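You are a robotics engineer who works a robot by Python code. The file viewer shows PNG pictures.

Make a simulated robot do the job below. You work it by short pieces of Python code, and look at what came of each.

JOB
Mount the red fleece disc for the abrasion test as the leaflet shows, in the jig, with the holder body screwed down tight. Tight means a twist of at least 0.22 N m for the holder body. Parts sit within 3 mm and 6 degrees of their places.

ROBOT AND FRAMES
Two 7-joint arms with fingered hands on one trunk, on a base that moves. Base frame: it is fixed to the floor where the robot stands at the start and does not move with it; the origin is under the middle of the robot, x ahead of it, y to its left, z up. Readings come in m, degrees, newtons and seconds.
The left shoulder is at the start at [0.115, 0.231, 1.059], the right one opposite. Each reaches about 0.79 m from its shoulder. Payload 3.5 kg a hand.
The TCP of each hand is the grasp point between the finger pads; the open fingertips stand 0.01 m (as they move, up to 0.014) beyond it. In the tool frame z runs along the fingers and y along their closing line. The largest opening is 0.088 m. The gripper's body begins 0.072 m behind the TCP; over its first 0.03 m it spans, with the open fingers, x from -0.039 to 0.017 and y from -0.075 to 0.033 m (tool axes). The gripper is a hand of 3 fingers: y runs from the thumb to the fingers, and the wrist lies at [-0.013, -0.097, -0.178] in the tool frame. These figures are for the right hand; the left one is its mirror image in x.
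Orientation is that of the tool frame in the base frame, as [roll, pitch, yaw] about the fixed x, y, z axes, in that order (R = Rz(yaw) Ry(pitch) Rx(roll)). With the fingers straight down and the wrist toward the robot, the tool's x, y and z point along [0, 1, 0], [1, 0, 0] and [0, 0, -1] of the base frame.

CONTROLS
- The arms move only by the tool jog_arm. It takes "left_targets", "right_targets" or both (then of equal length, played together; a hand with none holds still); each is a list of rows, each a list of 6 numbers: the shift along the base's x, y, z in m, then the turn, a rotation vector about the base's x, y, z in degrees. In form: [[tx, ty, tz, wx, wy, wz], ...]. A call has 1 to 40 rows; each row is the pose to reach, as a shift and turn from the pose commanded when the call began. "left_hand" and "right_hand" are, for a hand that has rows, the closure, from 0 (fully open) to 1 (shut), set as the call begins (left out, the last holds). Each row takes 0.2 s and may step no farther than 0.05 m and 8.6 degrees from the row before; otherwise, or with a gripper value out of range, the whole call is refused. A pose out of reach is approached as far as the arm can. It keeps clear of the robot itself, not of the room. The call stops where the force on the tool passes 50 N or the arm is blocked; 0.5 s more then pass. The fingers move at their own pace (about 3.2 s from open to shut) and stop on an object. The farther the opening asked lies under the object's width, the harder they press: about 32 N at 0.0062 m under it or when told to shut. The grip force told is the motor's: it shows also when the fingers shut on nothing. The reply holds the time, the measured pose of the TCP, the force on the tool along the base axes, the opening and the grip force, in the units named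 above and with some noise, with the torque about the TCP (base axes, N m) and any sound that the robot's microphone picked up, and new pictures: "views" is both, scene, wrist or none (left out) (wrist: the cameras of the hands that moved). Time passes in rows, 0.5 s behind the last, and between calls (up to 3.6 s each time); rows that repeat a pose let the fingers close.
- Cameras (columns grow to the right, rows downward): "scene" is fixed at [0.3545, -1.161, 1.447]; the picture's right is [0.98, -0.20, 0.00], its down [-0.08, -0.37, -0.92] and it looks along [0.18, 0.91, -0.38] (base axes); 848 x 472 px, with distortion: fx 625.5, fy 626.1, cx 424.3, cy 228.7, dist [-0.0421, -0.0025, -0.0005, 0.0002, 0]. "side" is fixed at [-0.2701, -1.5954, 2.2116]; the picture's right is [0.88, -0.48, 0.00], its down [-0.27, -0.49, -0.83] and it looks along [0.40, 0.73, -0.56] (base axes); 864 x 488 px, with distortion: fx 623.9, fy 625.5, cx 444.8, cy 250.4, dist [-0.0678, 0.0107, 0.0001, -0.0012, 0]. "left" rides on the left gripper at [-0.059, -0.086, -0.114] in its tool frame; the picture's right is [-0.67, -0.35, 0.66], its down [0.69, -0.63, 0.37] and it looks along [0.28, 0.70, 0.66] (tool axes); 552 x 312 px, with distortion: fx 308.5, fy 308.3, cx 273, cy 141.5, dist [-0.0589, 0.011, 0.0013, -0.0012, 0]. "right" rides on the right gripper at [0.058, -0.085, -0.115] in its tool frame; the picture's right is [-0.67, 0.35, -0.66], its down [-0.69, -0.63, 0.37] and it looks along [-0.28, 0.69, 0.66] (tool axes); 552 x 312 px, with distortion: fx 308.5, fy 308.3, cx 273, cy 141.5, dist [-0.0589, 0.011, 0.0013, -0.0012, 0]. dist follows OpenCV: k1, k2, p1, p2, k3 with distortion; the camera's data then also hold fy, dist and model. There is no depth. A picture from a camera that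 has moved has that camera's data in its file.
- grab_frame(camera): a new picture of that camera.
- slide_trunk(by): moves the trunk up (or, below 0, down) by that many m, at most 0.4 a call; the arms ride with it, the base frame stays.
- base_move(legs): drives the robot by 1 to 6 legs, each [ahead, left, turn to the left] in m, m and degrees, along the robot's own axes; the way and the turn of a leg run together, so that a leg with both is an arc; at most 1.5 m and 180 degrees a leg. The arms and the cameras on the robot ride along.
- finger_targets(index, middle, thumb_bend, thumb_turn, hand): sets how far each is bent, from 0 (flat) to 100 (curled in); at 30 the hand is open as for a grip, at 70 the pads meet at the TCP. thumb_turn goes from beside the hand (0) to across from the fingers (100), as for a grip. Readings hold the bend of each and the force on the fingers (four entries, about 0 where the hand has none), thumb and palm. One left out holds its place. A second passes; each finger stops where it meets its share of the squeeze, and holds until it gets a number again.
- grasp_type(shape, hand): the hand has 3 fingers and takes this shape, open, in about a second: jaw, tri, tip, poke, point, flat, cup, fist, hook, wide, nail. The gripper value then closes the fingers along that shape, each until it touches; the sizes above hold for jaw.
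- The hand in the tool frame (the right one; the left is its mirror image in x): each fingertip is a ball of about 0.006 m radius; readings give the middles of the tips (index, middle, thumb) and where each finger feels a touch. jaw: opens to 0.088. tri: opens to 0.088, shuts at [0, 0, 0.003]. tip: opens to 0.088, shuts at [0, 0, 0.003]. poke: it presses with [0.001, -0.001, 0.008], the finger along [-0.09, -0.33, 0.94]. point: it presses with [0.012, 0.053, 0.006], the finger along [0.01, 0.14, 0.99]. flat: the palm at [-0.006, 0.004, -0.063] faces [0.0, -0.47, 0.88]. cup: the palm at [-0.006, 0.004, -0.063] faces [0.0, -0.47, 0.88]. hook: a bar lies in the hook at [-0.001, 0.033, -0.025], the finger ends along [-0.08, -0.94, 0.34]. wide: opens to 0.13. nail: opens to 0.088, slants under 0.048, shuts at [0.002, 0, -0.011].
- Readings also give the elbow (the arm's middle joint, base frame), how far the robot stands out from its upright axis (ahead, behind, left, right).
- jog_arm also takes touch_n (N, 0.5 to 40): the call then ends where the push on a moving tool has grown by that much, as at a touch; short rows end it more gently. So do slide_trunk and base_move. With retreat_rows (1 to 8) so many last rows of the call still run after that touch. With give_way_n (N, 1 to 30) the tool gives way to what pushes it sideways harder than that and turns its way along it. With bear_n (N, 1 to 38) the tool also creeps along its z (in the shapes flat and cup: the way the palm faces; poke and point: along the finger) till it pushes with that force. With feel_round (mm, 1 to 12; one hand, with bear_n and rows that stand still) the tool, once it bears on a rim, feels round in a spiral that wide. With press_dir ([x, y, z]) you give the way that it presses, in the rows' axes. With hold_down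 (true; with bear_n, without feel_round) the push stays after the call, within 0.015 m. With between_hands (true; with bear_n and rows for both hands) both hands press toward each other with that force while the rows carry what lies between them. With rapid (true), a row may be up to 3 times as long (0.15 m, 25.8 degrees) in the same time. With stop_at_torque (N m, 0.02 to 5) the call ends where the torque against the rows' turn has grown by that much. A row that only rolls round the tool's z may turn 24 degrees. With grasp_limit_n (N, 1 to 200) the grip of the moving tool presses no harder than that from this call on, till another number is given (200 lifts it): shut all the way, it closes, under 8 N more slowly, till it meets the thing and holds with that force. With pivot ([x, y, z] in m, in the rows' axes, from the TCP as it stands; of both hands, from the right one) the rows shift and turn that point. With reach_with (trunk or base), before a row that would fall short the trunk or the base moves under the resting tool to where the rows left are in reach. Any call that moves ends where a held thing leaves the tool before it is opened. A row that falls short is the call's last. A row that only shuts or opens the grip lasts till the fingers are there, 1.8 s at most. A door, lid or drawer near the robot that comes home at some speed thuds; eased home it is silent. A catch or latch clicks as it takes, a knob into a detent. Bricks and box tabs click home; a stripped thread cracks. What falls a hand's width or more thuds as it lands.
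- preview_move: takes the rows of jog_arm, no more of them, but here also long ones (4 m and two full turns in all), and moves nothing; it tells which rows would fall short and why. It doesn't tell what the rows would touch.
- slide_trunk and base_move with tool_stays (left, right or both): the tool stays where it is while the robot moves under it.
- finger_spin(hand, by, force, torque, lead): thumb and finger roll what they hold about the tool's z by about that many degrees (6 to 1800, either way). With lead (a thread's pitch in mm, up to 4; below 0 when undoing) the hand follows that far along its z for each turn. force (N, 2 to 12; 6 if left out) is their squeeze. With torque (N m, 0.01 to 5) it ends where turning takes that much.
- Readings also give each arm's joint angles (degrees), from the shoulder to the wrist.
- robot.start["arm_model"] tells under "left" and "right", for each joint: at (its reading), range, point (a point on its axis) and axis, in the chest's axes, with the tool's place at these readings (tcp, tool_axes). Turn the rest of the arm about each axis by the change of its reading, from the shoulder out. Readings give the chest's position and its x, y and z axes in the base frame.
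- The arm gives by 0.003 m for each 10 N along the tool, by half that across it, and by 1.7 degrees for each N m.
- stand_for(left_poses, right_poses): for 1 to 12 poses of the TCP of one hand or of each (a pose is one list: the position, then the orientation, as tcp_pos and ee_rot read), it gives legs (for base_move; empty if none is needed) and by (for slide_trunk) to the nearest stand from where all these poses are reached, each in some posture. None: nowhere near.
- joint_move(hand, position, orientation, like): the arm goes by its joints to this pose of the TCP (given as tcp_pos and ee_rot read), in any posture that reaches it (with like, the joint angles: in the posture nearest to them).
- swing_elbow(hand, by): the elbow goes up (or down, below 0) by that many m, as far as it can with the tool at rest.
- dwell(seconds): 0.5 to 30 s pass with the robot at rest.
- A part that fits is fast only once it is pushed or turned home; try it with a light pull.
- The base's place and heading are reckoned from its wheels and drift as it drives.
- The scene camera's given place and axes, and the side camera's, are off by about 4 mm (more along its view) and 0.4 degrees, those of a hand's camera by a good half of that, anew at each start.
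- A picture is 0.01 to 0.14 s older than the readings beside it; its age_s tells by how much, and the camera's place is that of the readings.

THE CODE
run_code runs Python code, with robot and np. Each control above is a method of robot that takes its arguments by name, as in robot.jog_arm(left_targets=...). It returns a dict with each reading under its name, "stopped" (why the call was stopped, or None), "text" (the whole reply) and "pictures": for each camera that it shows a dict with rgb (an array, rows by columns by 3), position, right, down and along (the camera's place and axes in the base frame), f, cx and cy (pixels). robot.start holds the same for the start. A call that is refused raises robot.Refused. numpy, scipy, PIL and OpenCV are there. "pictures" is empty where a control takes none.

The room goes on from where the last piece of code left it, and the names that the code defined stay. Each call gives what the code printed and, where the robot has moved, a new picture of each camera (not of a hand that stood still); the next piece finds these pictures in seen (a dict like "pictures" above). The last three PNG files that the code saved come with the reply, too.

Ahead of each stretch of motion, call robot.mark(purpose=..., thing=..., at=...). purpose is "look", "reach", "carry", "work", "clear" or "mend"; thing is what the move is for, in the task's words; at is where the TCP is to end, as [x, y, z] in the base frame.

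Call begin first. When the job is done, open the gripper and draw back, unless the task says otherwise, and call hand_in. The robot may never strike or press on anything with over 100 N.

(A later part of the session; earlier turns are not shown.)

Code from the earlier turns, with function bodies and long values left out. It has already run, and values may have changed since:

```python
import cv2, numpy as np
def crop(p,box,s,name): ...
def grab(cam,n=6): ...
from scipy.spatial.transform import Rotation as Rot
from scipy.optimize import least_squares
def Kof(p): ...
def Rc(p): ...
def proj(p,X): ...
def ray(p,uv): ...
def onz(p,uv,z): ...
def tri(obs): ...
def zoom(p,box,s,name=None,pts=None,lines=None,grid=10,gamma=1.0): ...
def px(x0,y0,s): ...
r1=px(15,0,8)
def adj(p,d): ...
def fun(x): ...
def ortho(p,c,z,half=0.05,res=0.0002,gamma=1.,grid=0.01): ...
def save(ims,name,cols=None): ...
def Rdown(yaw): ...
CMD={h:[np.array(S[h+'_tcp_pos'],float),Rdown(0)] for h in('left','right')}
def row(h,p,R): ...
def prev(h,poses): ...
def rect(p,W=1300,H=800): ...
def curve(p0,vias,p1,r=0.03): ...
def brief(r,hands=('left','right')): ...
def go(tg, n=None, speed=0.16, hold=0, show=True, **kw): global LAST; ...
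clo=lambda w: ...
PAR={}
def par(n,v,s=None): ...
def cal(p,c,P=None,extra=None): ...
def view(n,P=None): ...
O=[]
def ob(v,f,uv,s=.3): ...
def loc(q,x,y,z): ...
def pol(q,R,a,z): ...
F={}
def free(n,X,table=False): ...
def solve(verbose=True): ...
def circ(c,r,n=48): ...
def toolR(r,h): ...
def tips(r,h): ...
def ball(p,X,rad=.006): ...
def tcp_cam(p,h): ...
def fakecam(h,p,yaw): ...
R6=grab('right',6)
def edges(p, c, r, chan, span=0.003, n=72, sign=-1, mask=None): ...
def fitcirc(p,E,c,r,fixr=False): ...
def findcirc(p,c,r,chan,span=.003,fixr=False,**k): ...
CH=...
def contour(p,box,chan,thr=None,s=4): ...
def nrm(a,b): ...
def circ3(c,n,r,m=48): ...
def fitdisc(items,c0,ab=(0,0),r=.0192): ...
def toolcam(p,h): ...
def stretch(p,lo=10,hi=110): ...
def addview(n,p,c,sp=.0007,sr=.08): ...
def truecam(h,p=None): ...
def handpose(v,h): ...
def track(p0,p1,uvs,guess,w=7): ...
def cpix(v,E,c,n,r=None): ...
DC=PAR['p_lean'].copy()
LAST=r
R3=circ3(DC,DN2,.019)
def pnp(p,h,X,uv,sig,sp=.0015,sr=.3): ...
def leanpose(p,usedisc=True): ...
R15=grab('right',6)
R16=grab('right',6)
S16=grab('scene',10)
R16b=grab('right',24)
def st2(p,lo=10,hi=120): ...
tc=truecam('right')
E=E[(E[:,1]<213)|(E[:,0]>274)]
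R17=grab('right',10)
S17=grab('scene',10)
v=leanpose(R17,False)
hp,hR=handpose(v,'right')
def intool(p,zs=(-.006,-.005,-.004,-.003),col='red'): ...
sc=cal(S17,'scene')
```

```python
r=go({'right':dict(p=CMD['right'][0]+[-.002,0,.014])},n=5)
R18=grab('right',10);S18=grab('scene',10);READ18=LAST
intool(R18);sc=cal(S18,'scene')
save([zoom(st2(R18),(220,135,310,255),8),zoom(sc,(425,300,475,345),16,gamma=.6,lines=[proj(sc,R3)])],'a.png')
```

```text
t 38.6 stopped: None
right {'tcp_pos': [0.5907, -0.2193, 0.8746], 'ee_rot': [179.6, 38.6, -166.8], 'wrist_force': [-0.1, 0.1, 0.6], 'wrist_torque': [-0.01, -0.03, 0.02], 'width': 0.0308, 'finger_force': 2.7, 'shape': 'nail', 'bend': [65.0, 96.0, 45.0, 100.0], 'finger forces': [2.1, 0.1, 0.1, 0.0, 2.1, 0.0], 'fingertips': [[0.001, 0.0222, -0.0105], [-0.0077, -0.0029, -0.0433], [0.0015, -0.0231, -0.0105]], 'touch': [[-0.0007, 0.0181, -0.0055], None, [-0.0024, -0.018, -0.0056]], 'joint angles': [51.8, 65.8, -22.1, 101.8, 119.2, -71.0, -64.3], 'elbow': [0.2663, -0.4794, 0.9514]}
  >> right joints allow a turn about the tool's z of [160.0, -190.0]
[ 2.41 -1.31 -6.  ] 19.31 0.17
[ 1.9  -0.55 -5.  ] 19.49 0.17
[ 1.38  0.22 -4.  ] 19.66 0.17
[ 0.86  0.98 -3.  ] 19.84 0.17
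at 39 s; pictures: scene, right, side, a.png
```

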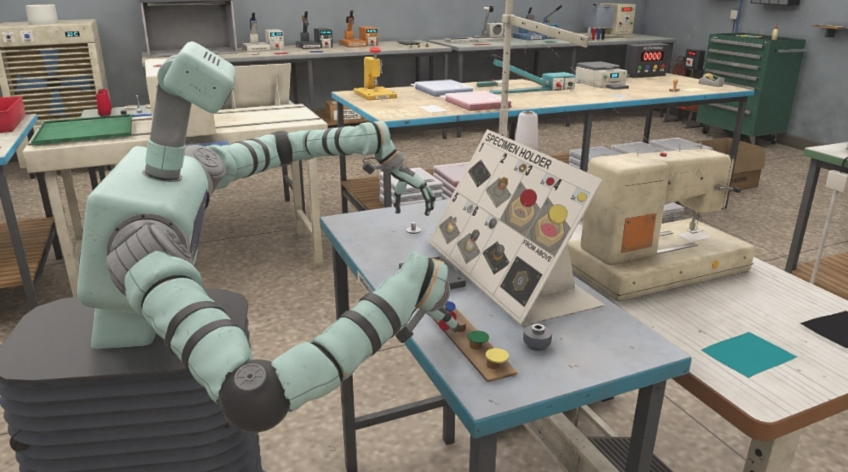

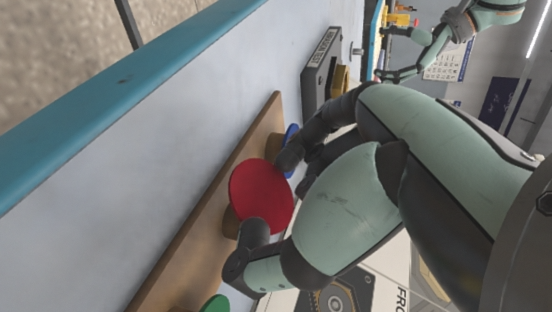

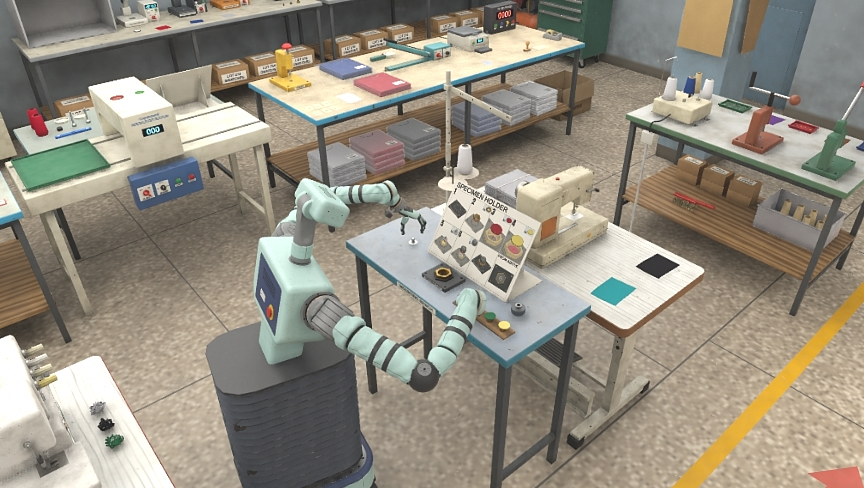

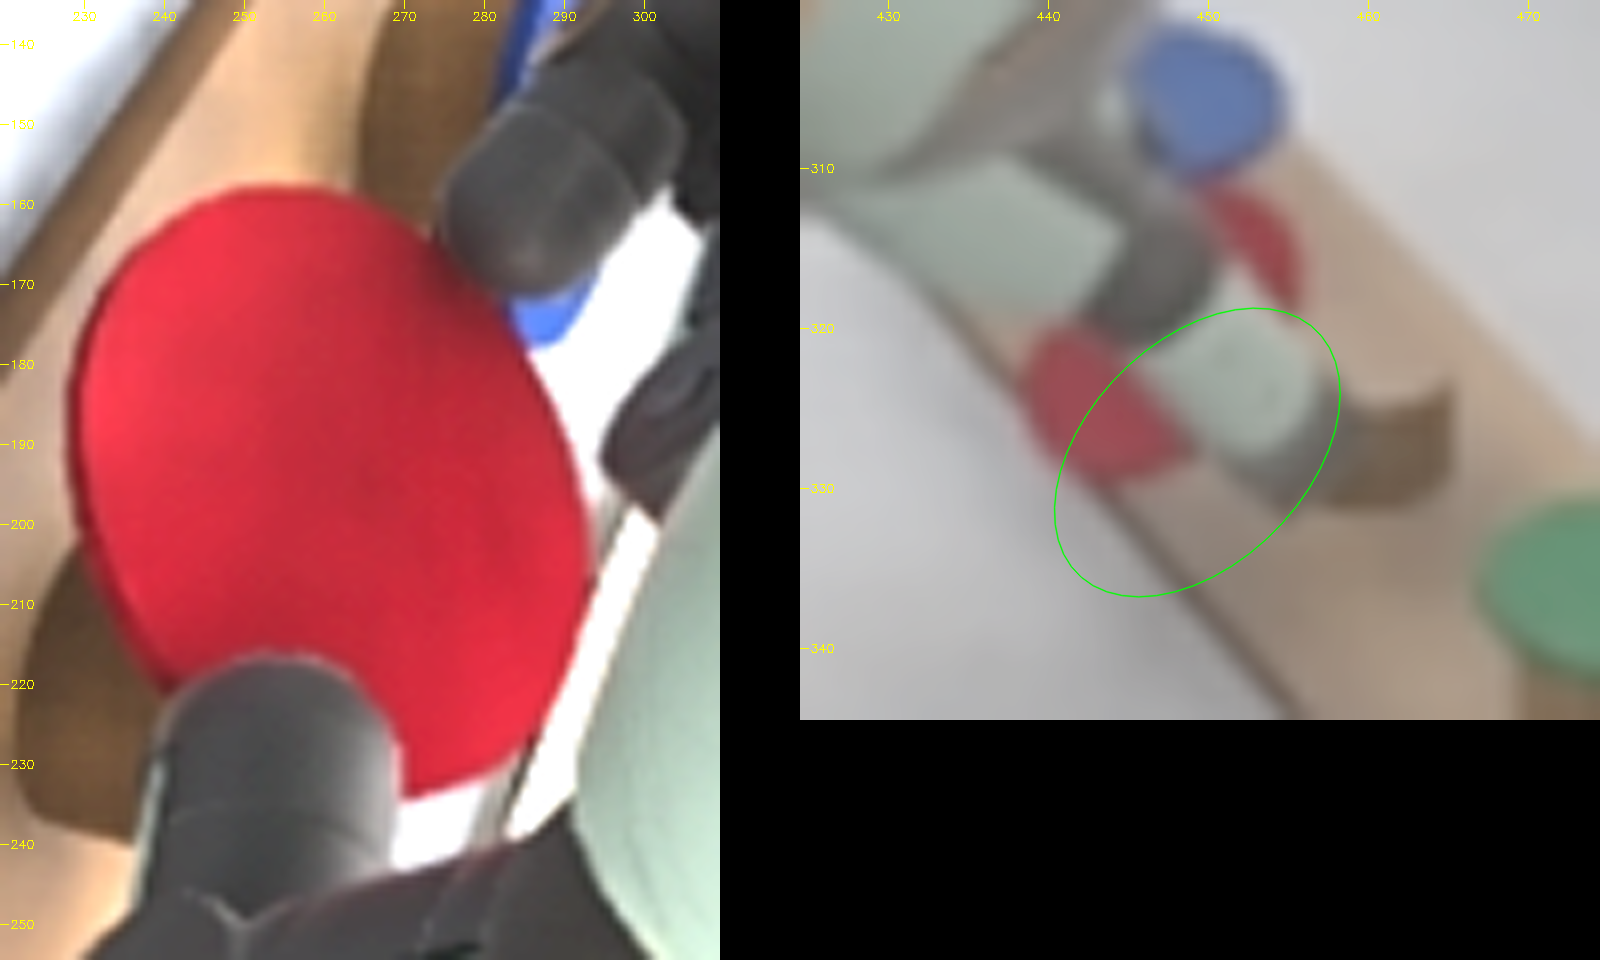

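```python
NC=np.array([PAR['jig'][0],PAR['jig'][1]-.0002,PAR['zt'][0]+PAR['jh'][0]+PAR['nuth'][0]]);print(NC,PAR['nuth'],PAR['jh'])
p0=CMD['right'][0].copy();p1=NC+[0,0,.008]-Rdown(42).apply([.0017,-.0003,-.0048])
robot.mark(purpose='carry',thing='red fleece disc',at=[float(v) for v in p1-[0,0,.005]])
r=go({'right':dict(p=p1,yaw=42,via=[p0+[-.003,0,.045],p1+[0,0,.03]])},speed=.11)
R19=grab('right',8);S19=grab('scene',10);D19=grab('side',10);READ19=LAST;print(CMD['right'][0])
v=cal(R19,'right');sc=cal(S19,'scene')
for k in range(6): F['N%d'%k]=lambda P,k=k:pol(P['nutj'],P['nutR'][0],60*k,P['zt'][0]+P['jh'][0]+P['nuth'][0])
par('nutj',PAR['jig'])
zoom(v,(90,80,340,312),4,'a.png',gamma=.6,pts=proj(v,[F[n](PAR) for n in['NL','FL','NR','cNL','cFL']+['N%d'%k for k in range(6)]+['ob%d'%k for k in(1,2,3)]]))
save([zoom(sc,(400,235,465,290),14,gamma=.8),zoom(D19,(420,250,470,295),14,gamma=.8)],'b.png')
intool(R19)
```

```text
[0.60339752 0.00532574 0.88036626] [0.01445175] [0.01485501]
t 42.4 stopped: None
right {'tcp_pos': [0.6056, 0.0066, 0.8836], 'ee_rot': [179.9, -0.4, 131.8], 'wrist_force': [-0.4, 0.1, -0.3], 'wrist_torque': [0.02, -0.03, 0.02], 'width': 0.0303, 'finger_force': 2.3, 'shape': 'nail', 'bend': [66.0, 96.0, 45.0, 100.0], 'finger forces': [2.4, 0.1, 0.0, 0.0, 2.3, 0.0], 'fingertips': [[0.0023, 0.0206, -0.0092], [-0.0077, -0.0029, -0.0433], [0.0015, -0.0231, -0.0105]], 'touch': [[0.0006, 0.0186, -0.005], None, [0.0009, -0.0193, -0.0051]], 'joint angles': [89.8, 39.5, -56.2, 90.8, 88.3, -80.9, 50.3], 'elbow': [0.4031, -0.3207, 1.0112]}
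  >> right joints allow a turn about the tool's z of [110.0, -90.0]
[0.60475799 0.00426313 0.88356626]
[ 3.34 -3.65 -6.  ] 20.54 0.36
[ 2.83 -2.91 -5.  ] 20.73 0.36
[ 2.32 -2.16 -4.  ] 20.92 0.36
[ 1.81 -1.42 -3.  ] 21.11 0.37
at 42 s; pictures: scene, right, side, a.png, b.png
```

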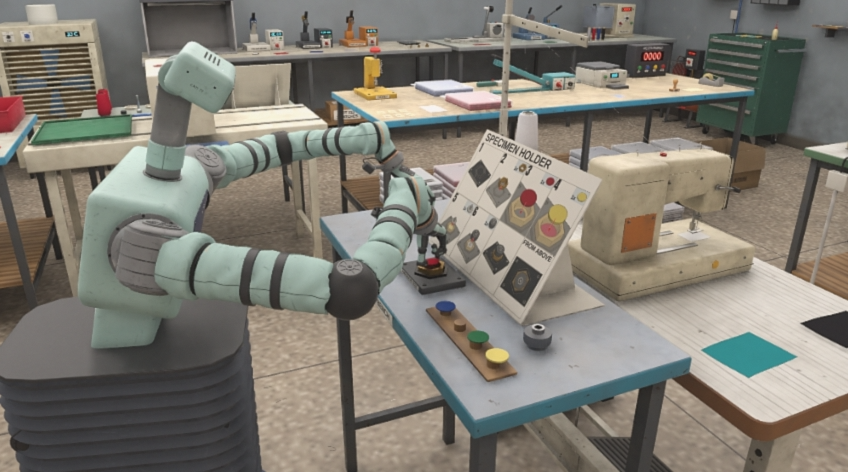

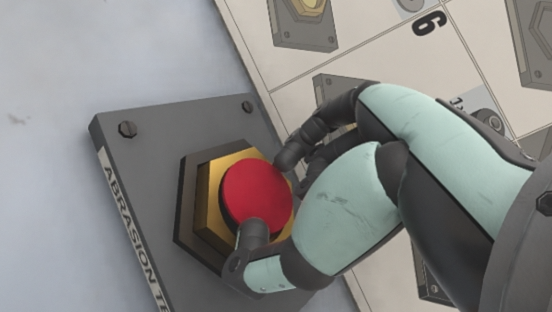

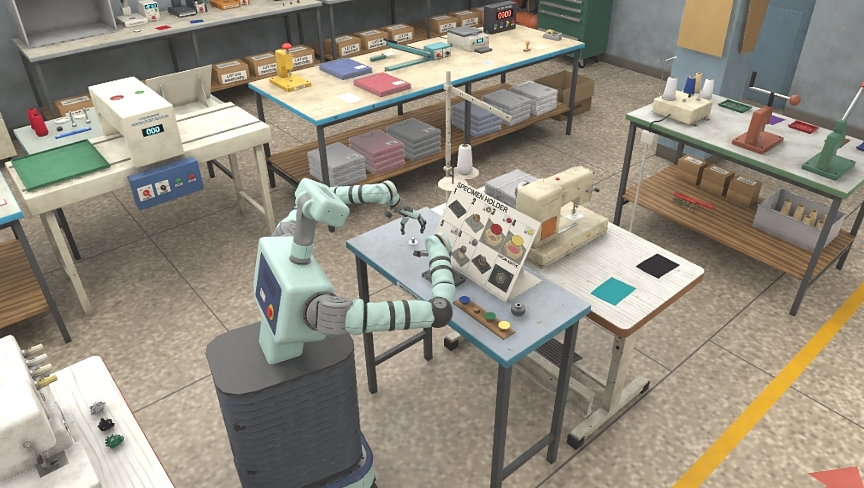

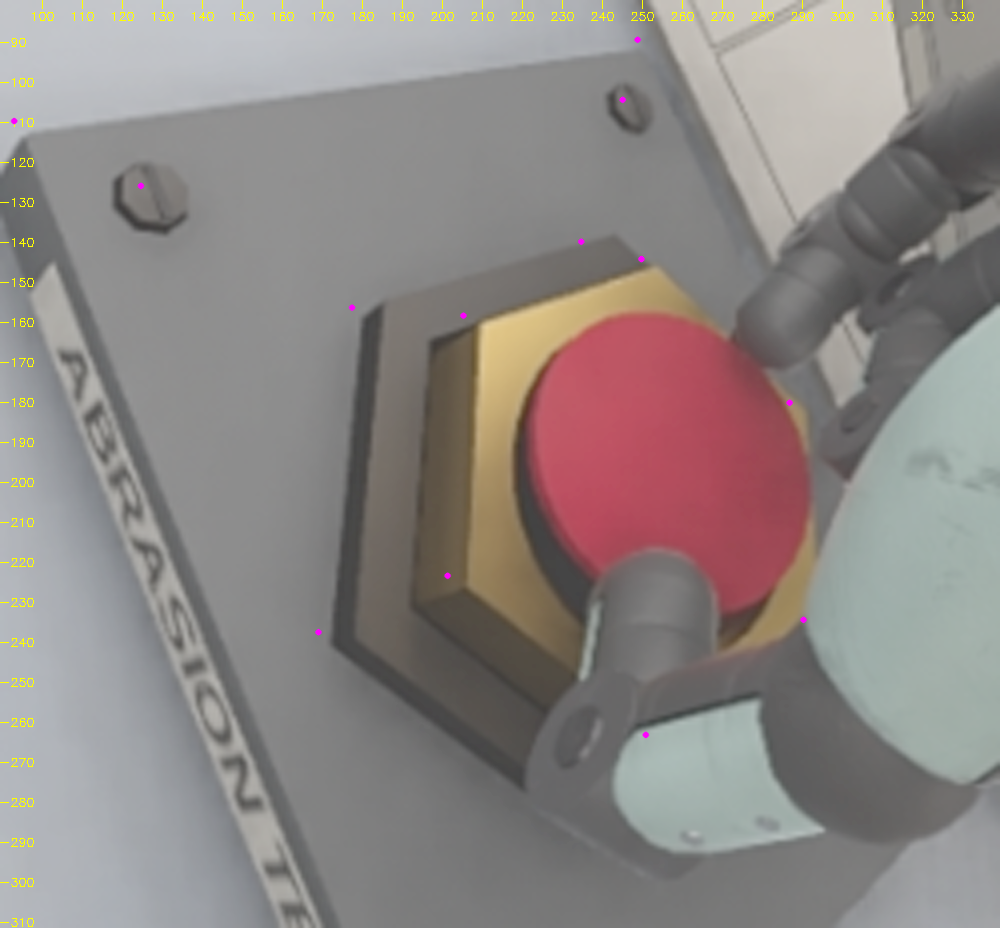

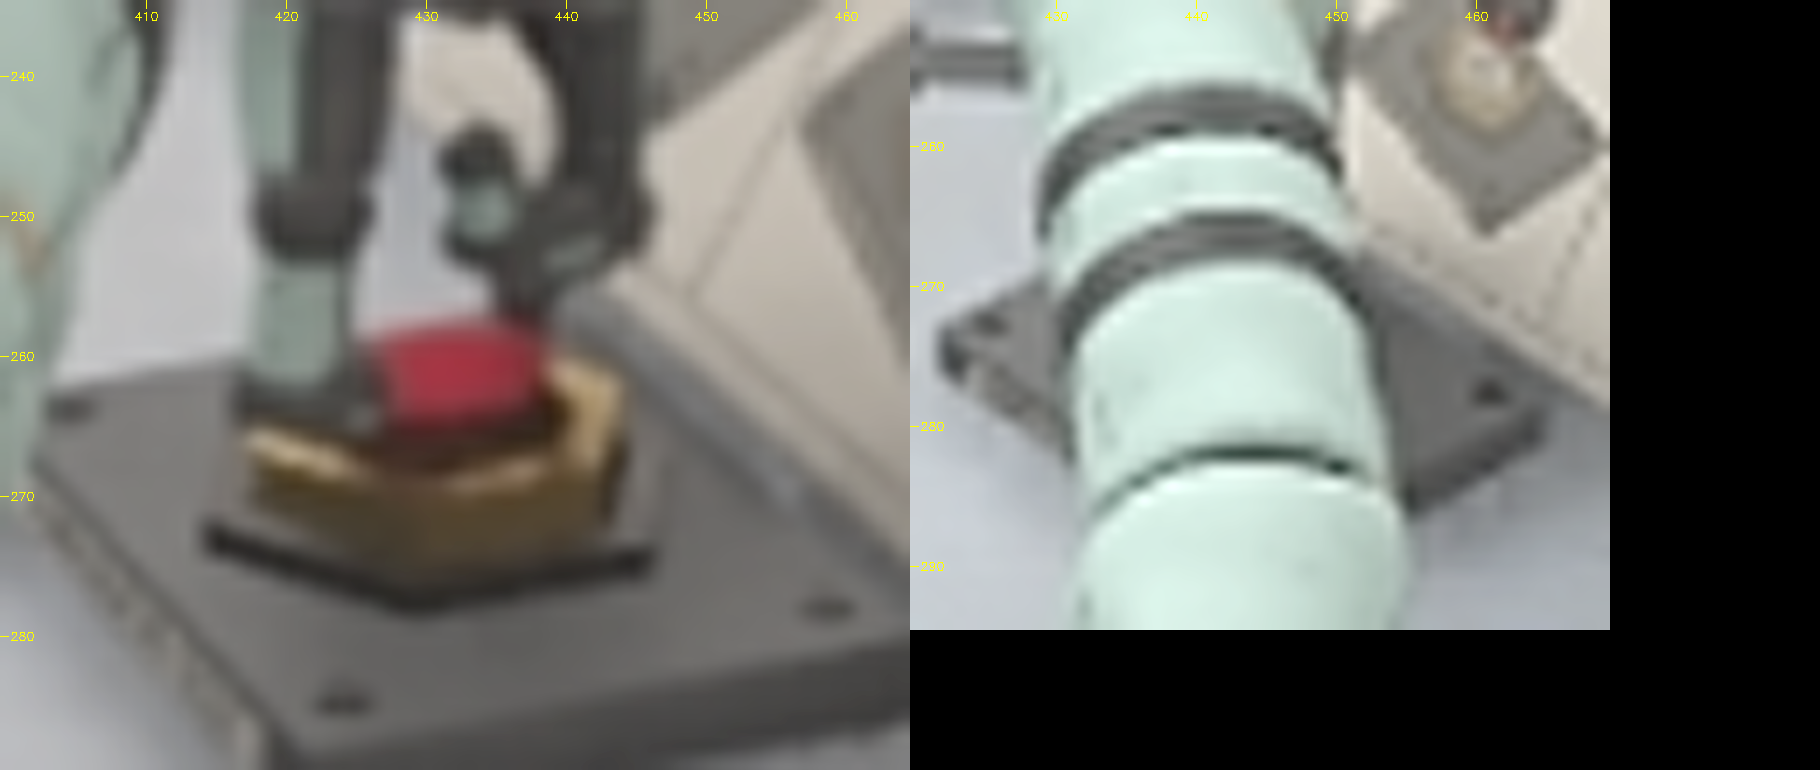

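```python
addview('R19',R19,'right',.0015,.3);q=px(90,80,4)
for n,uv in dict(NL=(151,197),FL=(630,108),cNL=(22,135),ob2=(362,319),ot2=(384,301),ob3=(331,645),ot3=(354,637),ot1=(617,233),N1=(657,265),N2=(480,323),N3=(466,587),N0=(806,412)).items(): ob('R19',n,q(*uv),.5)
addview('R6',R6,'right');q=px(55,0,8)
for n,uv in dict(N3=(270,232),N4=(484,291),N5=(571,187)).items(): ob('R6',n,q(*uv),.4)
for n,uv in dict(NL=(182,84),NR=(852,541),FR=(1070,278)).items(): ob('R6',n,r1(*uv),.3)
ob('R13','N3',px(270,15,9)(757,682),.8);ob('R13','N2',px(270,15,9)(776,470),.6)
solve(False);print(PAR['jig'],PAR['nutj'],PAR['nuth'],PAR['nutR'],PAR['jh'],PAR['zt'])
NC=np.r_[PAR['nutj'][:2],PAR['zt'][0]+PAR['jh'][0]+PAR['nuth'][0]]
v=view('R19');hp,hR=handpose(v,'right');print(NC,hp,hR.as_euler('xyz',degrees=True))
CH['red2']=lambda i:(i[...,0]-i[...,1])-0.8*(i[...,1]-i[...,2])
E=contour(R19,(212,145,305,245),CH['red2'],thr=55);E=E[(E[:,1]<212)|(E[:,0]>272)|(E[:,0]<238)];E=E[np.hypot(E[:,0]-279,E[:,1]-169)>5]
for p_ in(R18,R19):
    E_=contour(p_,(212,145,305,245),CH['red2'],thr=55);E_=E_[(E_[:,1]<212)|(E_[:,0]>272)|(E_[:,0]<238)];E_=E_[np.hypot(E_[:,0]-279,E_[:,1]-169)>5]
    d=ray(tc,E_[::8]);o=tc['position']
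    def f(x):
        n=nrm(x[3],x[4]);X=o+d*(((x[:3]-o)@n)/(d@n))[:,None]
        return np.r_[(np.linalg.norm(X-x[:3],axis=1)-x[5])/.0003,(x[2]+.005)/.0003,x[4]/.02]
    s=least_squares(f,[.002,0,-.005,0,0,.019],x_scale=[.001]*3+[.05,.05,.001],loss='soft_l1');print((s.x*1000).round(1),s.cost)
cT=s.x[:3];nT=nrm(*s.x[3:5]);cW=hp+hR.apply(cT);nW=-hR.apply(nT);print('disc',cW,nW,'offset',(cW-NC)*1000)
sc=cal(S19,'scene');Rr=circ3(cW,nW,.019)
save([zoom(v,(190,130,310,260),7,gamma=.6,lines=[proj(v,Rr),proj(v,circ(NC,.0212))]),zoom(sc,(410,245,455,285),18,gamma=.8,lines=[proj(sc,Rr),proj(sc,circ(NC,.0212))])],'a.png')
```

```text
cost 143.92064499761548 462
  big right ib1 [-1.42 -0.17]
  big right ib5 [0.51 1.24]
  big L4 it4 [0.02 1.83]
  big S4 n4t4 [-0.93 -0.01]
  big R13 N3 [  0.24 -22.81]
  big R13 N2 [0.97 2.78]
[0.60348837 0.0054908  0.21176038] [0.60442824 0.00573584 0.21409212] [0.01443225] [0.03027508] [0.01484654] [0.8511574]
[0.60442824 0.00573584 0.88043619] [0.60558675 0.00530312 0.88260453] [-179.99079464   -0.49025596  131.76297542]
[  2.2  -0.   -5.1 -78.  -56.8  18.8] 113.04374720795421
[   4.4   -1.2   -5.  -157.5    5.4   18.9] 11.288782316866136
disc [0.60180307 0.0077926  0.88765752] [-0.10181194  0.10626732  0.98911151] offset [-2.62516403  2.05675867  7.22132594]
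at 42 s; pictures: a.png
```

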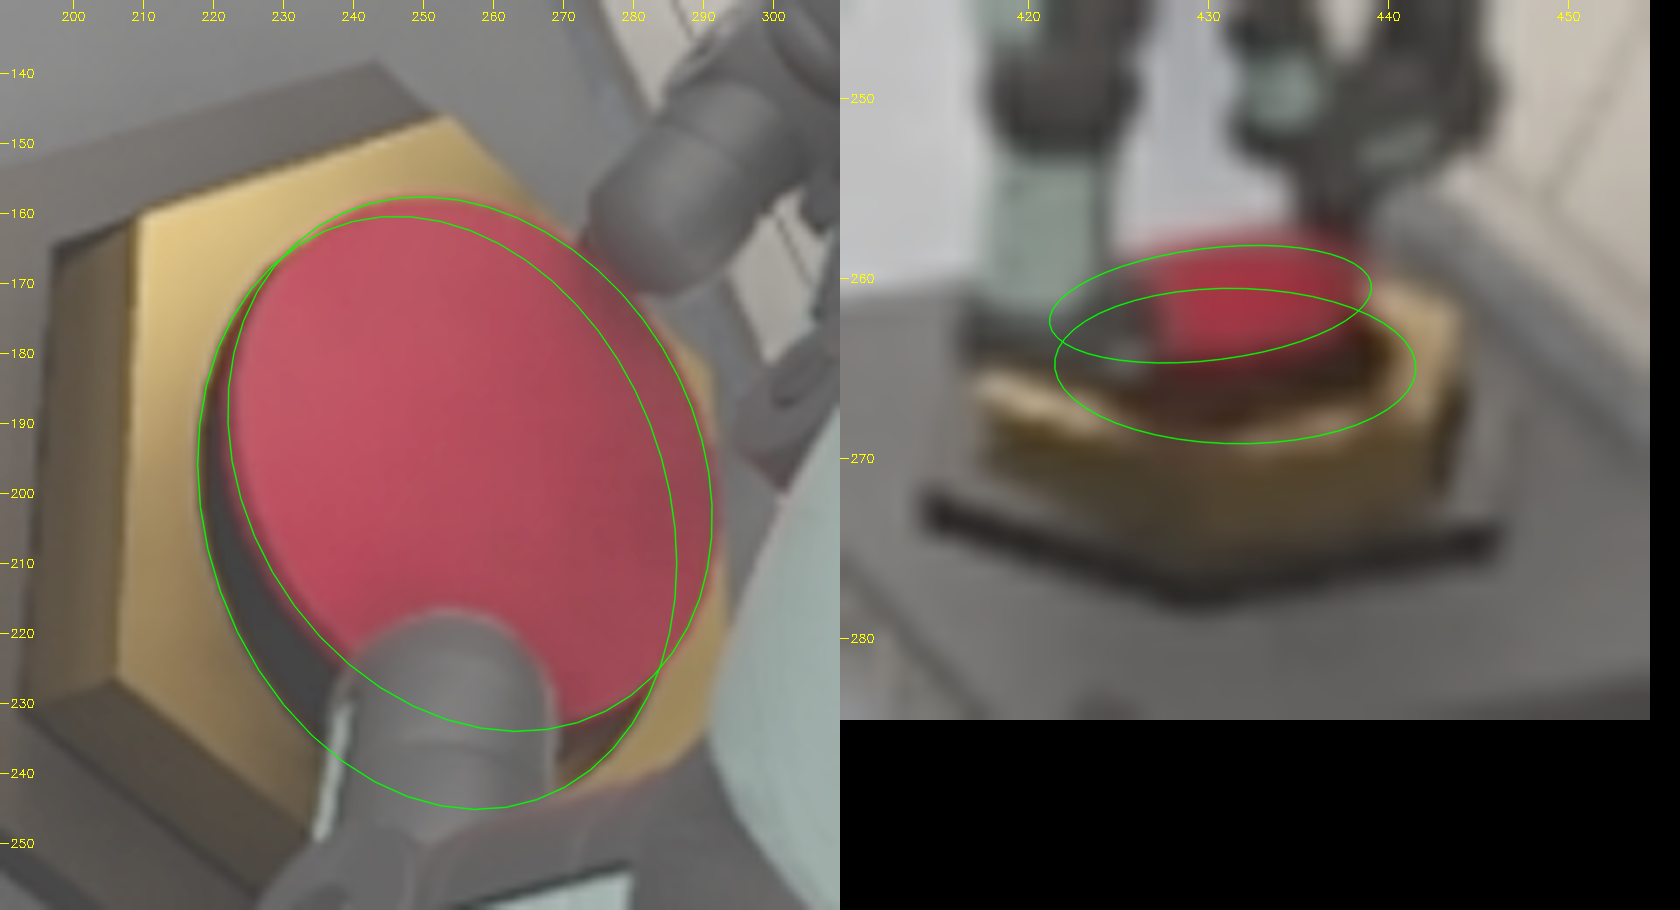

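```python
O[:]=[o for o in O if not(o[0]=='R13' and o[1] in('N2','N3'))]
dR=Rot.from_rotvec(10*np.array([.73,.68,0]),degrees=True);arm=cW-hp
p1=CMD['right'][0]+[.0029,-.0028,-.0038]+arm-dR.apply(arm)
r=go({'right':dict(p=p1,R=dR*CMD['right'][1])},n=2)
R20=grab('right',8);S20=grab('scene',10);READ20=LAST
solve(False);NC=np.r_[PAR['nutj'][:2],PAR['zt'][0]+PAR['jh'][0]+PAR['nuth'][0]];print(NC)
LJ=['NL','FL','cNL','ob2','ob3','ot1','N1','N2','N3']
def jigpose(p,ref='R19',names=LJ,h='right'):
    X=np.array([F[n](PAR) for n in names]);v0=view(ref);v=cal(p,h,extra=PAR['v_'+ref]);u=[]
    for it_ in range(2):
        u=[]
        for x in X:
            a=cv2.cvtColor(ortho(v0,x,x[2],half=.0045,res=.00015,grid=0),cv2.COLOR_RGB2GRAY);b=cv2.cvtColor(ortho(v,x,x[2],half=.009 if it_==0 else .006,res=.00015,grid=0),cv2.COLOR_RGB2GRAY)
            m=cv2.matchTemplate(b,a,cv2.TM_CCOEFF_NORMED);i,j=np.unravel_index(m.argmax(),m.shape);c=(m.shape[0]-1)/2
            u.append(proj(v,x+[-(i-c)*.00015,-(j-c)*.00015,0])[0])
        v=pnp(p,h,X,u,.4)
    return v
def discintool(p,col='red2',thr=55,z0=-.0045):
    E_=contour(p,(205,140,305,248),CH[col],thr=thr);E_=E_[(E_[:,1]<212)|(E_[:,0]>272)|(E_[:,0]<236)];E_=E_[np.hypot(E_[:,0]-279,E_[:,1]-169)>6]
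    d=ray(tc,E_[::8]);o=tc['position']
    def f(x):
        n=nrm(x[3],x[4]);X=o+d*(((x[:3]-o)@n)/(d@n))[:,None]
        return np.r_[(np.linalg.norm(X-x[:3],axis=1)-x[5])/.0003,(x[2]-z0)/.0003,x[4]/.02]
    s=least_squares(f,[.002,0,z0,0,0,.019],x_scale=[.001]*3+[.05,.05,.001],loss='soft_l1');print('in tool',(s.x*1000).round(1),round(s.cost,1))
    return s.x[:3],nrm(*s.x[3:5])
v=jigpose(R20);hp,hR=handpose(v,'right');cT,nT=discintool(R20);cW=hp+hR.apply(cT);nW=-hR.apply(nT);print(hp,'disc',cW,nW,'offset',(cW-NC)*1000)
sc=cal(S20,'scene');Rr=circ3(cW,nW,.019)
save([zoom(v,(190,130,310,260),7,gamma=.6,lines=[proj(v,circ(NC,.0212))]),zoom(sc,(410,245,455,285),18,gamma=.8)],'a.png')
```

```text
t 43.3 stopped: None
right {'tcp_pos': [0.608, 0.0041, 0.8776], 'ee_rot': [179.8, -10.1, 131.9], 'wrist_force': [-0.2, -0.1, 0.2], 'wrist_torque': [0.02, 0.0, -0.02], 'width': 0.0303, 'finger_force': 2.5, 'shape': 'nail', 'bend': [67.0, 96.0, 45.0, 100.0], 'finger forces': [2.2, 0.0, 0.0, 0.0, 2.3, 0.0], 'fingertips': [[0.0023, 0.0206, -0.0092], [-0.0077, -0.0029, -0.0433], [0.0015, -0.0231, -0.0105]], 'touch': [[0.0009, 0.0175, -0.0052], None, [-0.0001, -0.0185, -0.0057]], 'joint angles': [86.4, 39.8, -52.5, 86.8, 94.9, -76.6, 44.4], 'elbow': [0.3997, -0.3252, 0.9949]}
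  >> right joints allow a turn about the tool's z of [120.0, -80.0]
cost 83.02781453525117 458
  big right ib1 [-1.42 -0.17]
  big right ib5 [0.51 1.24]
  big L4 it4 [0.02 1.85]
  big S4 n4t4 [-0.92 -0.03]
[0.60428087 0.00562221 0.88061114]
pnp [-1.6  0.6  0.  -2.   2.5  3. ] res [0.5 0.3 2.2 0.7 0.5 1.3 0.2 0.3 0.5]
pnp [-1.3  0.5  0.1 -1.6  4.3  3.1] res [0.5 0.2 2.3 0.8 0.4 1.4 0.2 0.2 0.3]
in tool [   4.6   -0.7   -4.5 -149.3   -9.4   19.3] 7.7
[0.60788112 0.00289374 0.87793205] disc [0.60488327 0.00516303 0.88318408] [ 0.02802637 -0.01596282  0.99947972] offset [ 0.60240014 -0.45918208  2.57294554]
at 43 s; pictures: scene, right, side, a.png
```

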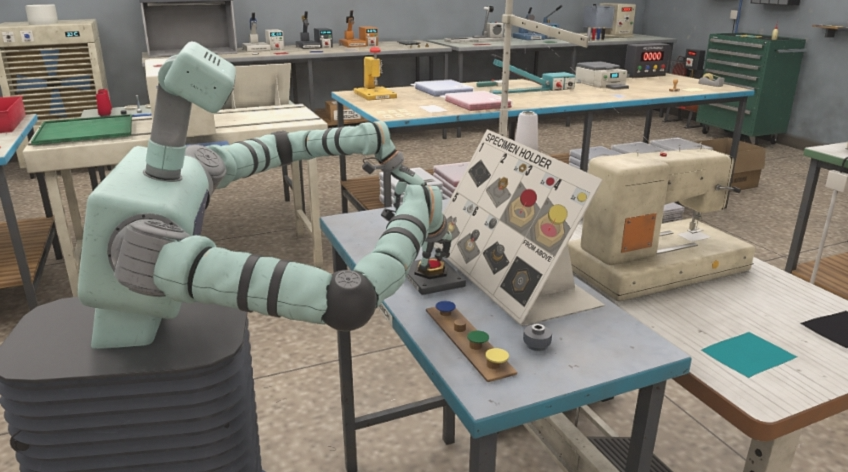

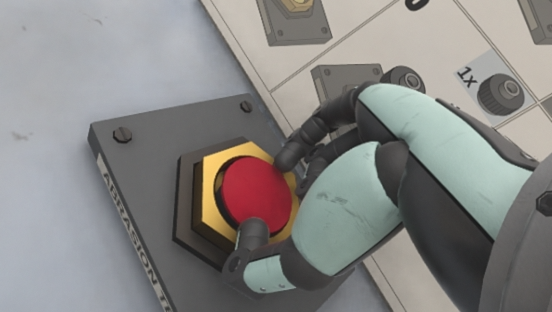

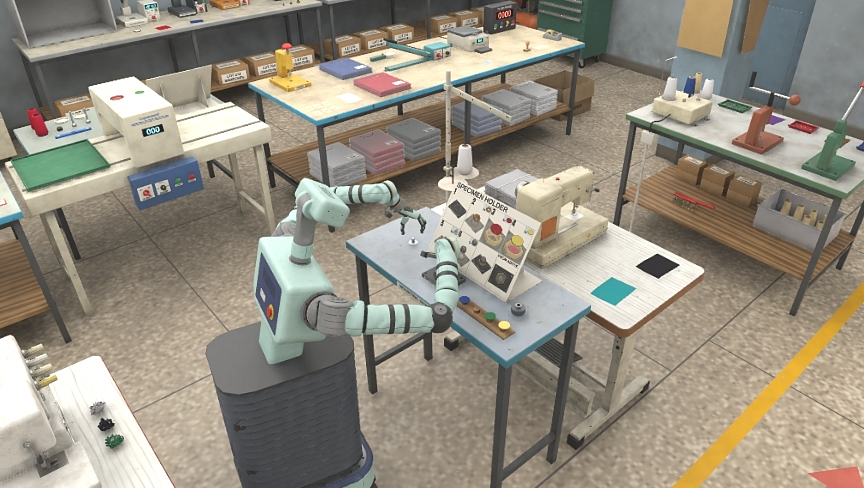

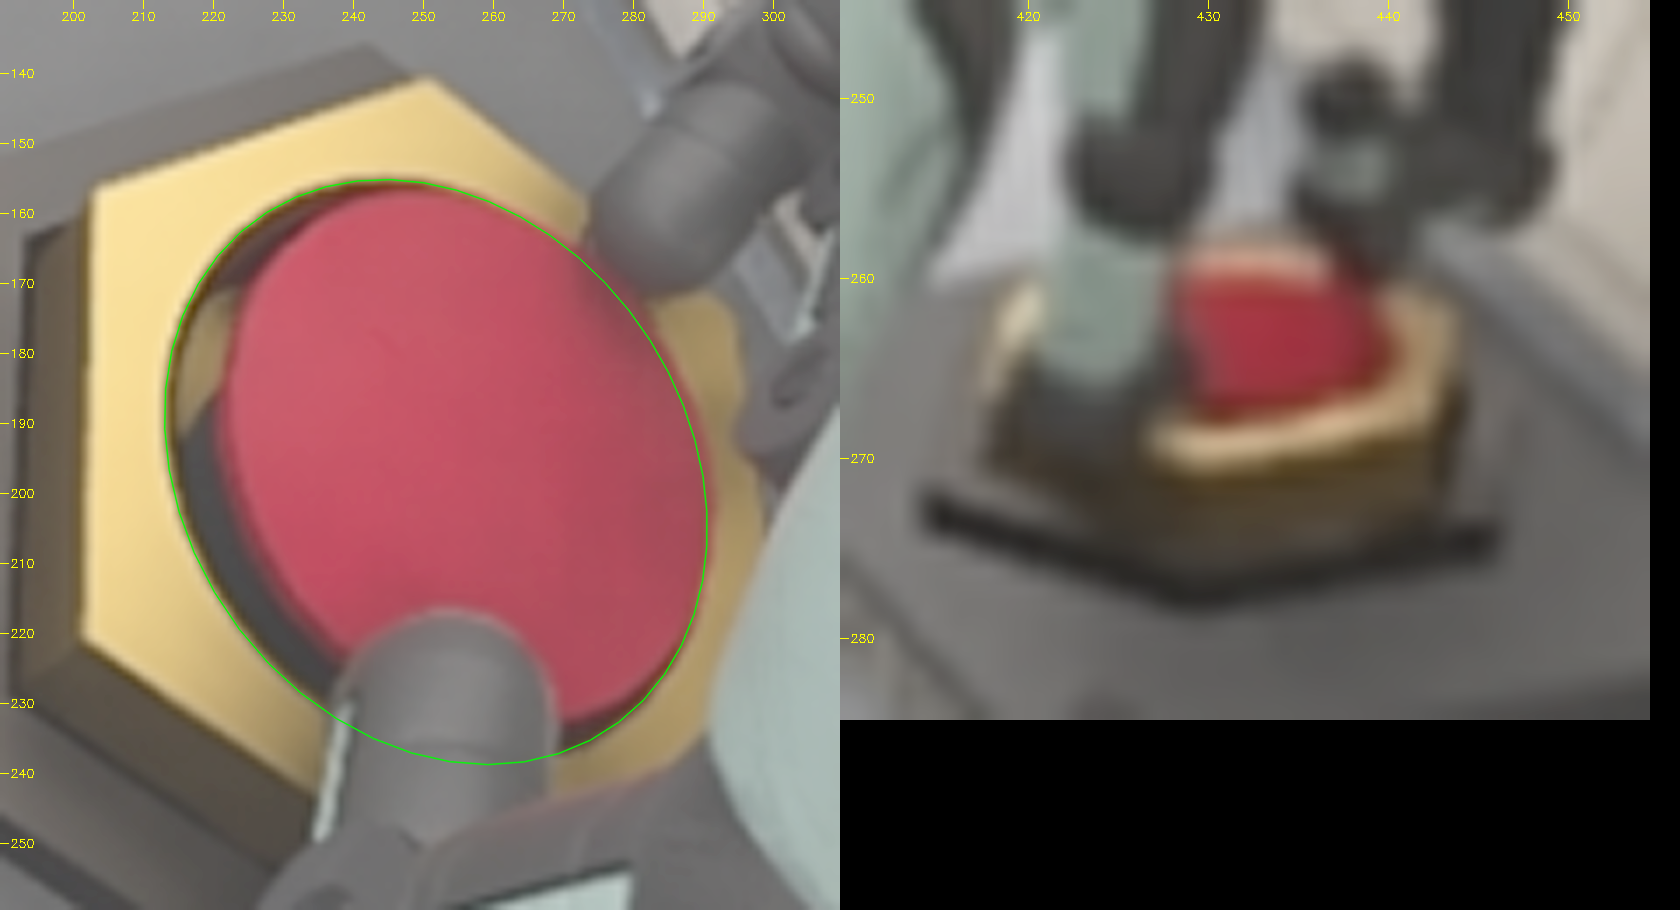

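```python
robot.mark(purpose='clear',thing='red fleece disc',at=[float(v) for v in CMD['right'][0]])
r=go({'right':dict(grip=clo(.040))},n=1)
R21=grab('right',8);S21=grab('scene',10);READ21=LAST
v=jigpose(R21);sc=cal(S21,'scene');zb=PAR['zt'][0]+PAR['jh'][0]
save([zoom(v,(190,130,310,260),7,gamma=.6,lines=[proj(v,circ(np.r_[NC[:2],zb+h],.019)) for h in(.005,)]),zoom(sc,(410,245,455,285),18,gamma=.7)],'a.png')
```

```text
t 44.3 stopped: None
right {'tcp_pos': [0.6082, 0.004, 0.8779], 'ee_rot': [179.8, -10.0, 131.9], 'wrist_force': [0.4, 0.0, 0.7], 'mean force': [-0.09, 0.1, -0.01], 'wrist_torque': [0.0, -0.02, 0.0], 'width': 0.0388, 'finger_force': 0.1, 'shape': 'nail', 'bend': [60.0, 93.0, 39.0, 100.0], 'finger forces': [0.0, 0.0, 0.0, 0.1, 0.0, 0.0], 'fingertips': [[0.0006, 0.0254, -0.0098], [-0.0067, -0.0029, -0.0395], [-0.0002, -0.0269, -0.0116]], 'joint angles': [86.5, 39.8, -52.5, 86.8, 94.9, -76.7, 44.5], 'elbow': [0.3997, -0.3252, 0.9949]}
  >> right joints allow a turn about the tool's z of [120.0, -80.0]
pnp [-1.5  0.6 -0.2 -1.1  2.7  2.2] res [0.4 0.3 2.5 0.7 0.3 1.3 0.2 0.1 0.4]
pnp [-1.5  0.5 -0.1 -1.   2.9  2.6] res [0.3 0.3 2.1 0.7 0.3 1.3 0.3 0.  0.4]
at 44 s; pictures: scene, right, side, a.png
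```

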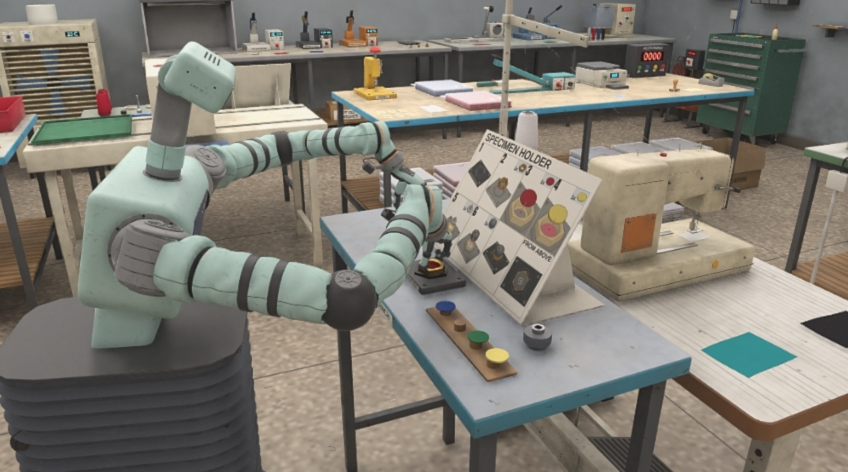

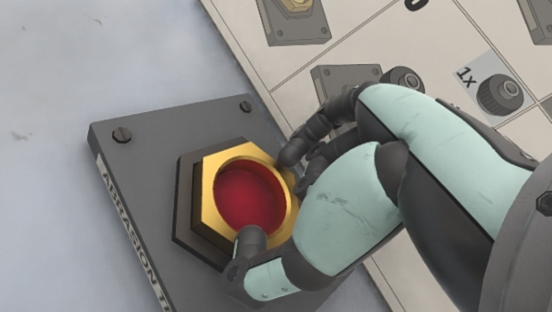

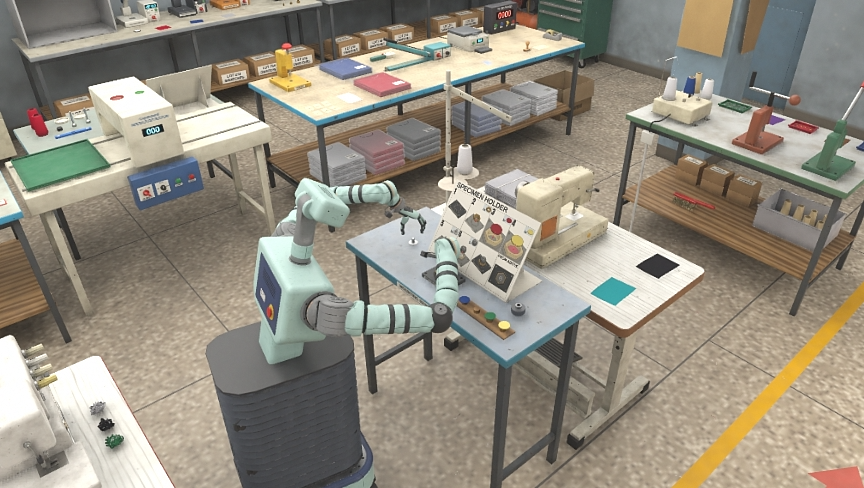

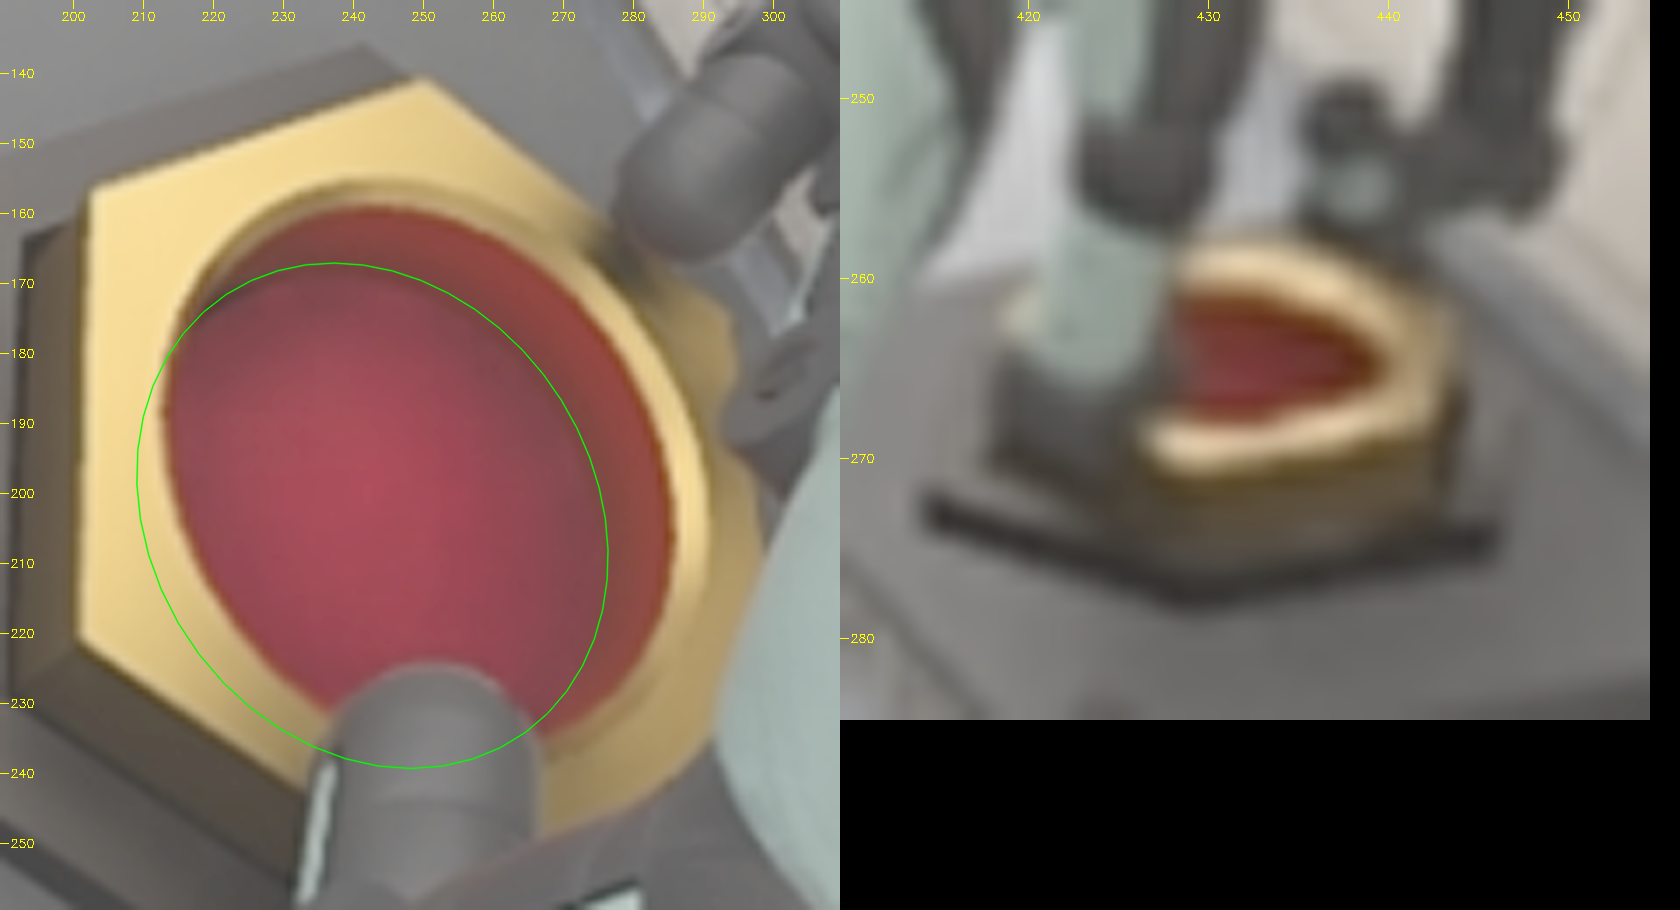

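```python
Y=PAR['p_yellow'].copy();print(Y,PAR['p_green'])
p0=CMD['right'][0].copy();pY=np.r_[Y[:2],.873]-Rdown(25).apply([.0002,-.0003,-.0047])
robot.mark(purpose='reach',thing='yellow foam disc',at=[float(v) for v in pY])
r=go({'right':dict(p=pY+[0,0,.016],yaw=25,via=[p0+[0,0,.04],pY+[0,0,.05]])},speed=.15)
R22=grab('right',8);S22=grab('scene',10);READ22=LAST;print(CMD['right'][0])
v=cal(R22,'right');sc=cal(S22,'scene');hp,hR=handpose(v,'right');T=hp+hR.apply(LAST['right_fingertips']);print(hp)
zoom(v,(60,20,400,312),3,'a.png',gamma=.8,lines=[proj(v,circ(PAR['p_'+n],.019)) for n in('yellow','green')],pts=proj(v,[F[n](PAR) for n in('body','sp4','sp3')]))
zoom(sc,(465,310,560,375),12,'b.png',gamma=.7,lines=[ball(sc,t) for t in T])
```

```text
[ 0.6425699  -0.33415716  0.87389686] [ 0.62749112 -0.27228424  0.87221877]
t 48.2 stopped: None
right {'tcp_pos': [0.6446, -0.3332, 0.8832], 'ee_rot': [179.9, -0.3, 115.1], 'wrist_force': [0.3, -0.6, -0.5], 'wrist_torque': [0.04, -0.01, -0.02], 'width': 0.039, 'finger_force': 0.1, 'shape': 'nail', 'bend': [60.0, 93.0, 39.0, 100.0], 'finger forces': [0.0, 0.0, 0.0, 0.1, 0.0, 0.1], 'fingertips': [[0.0009, 0.0267, -0.0096], [-0.008, -0.0036, -0.0401], [-0.0002, -0.0269, -0.0116]], 'joint angles': [68.4, 74.0, -39.4, 85.8, 104.6, -73.0, 20.6], 'elbow': [0.2861, -0.4791, 1.0207]}
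  >> right joints allow a turn about the tool's z of [110.0, -70.0]
[ 0.64292632 -0.33421164  0.8843    ]
[ 0.64306108 -0.33576335  0.88358351]
at 48 s; pictures: scene, right, side, a.png, b.png
```

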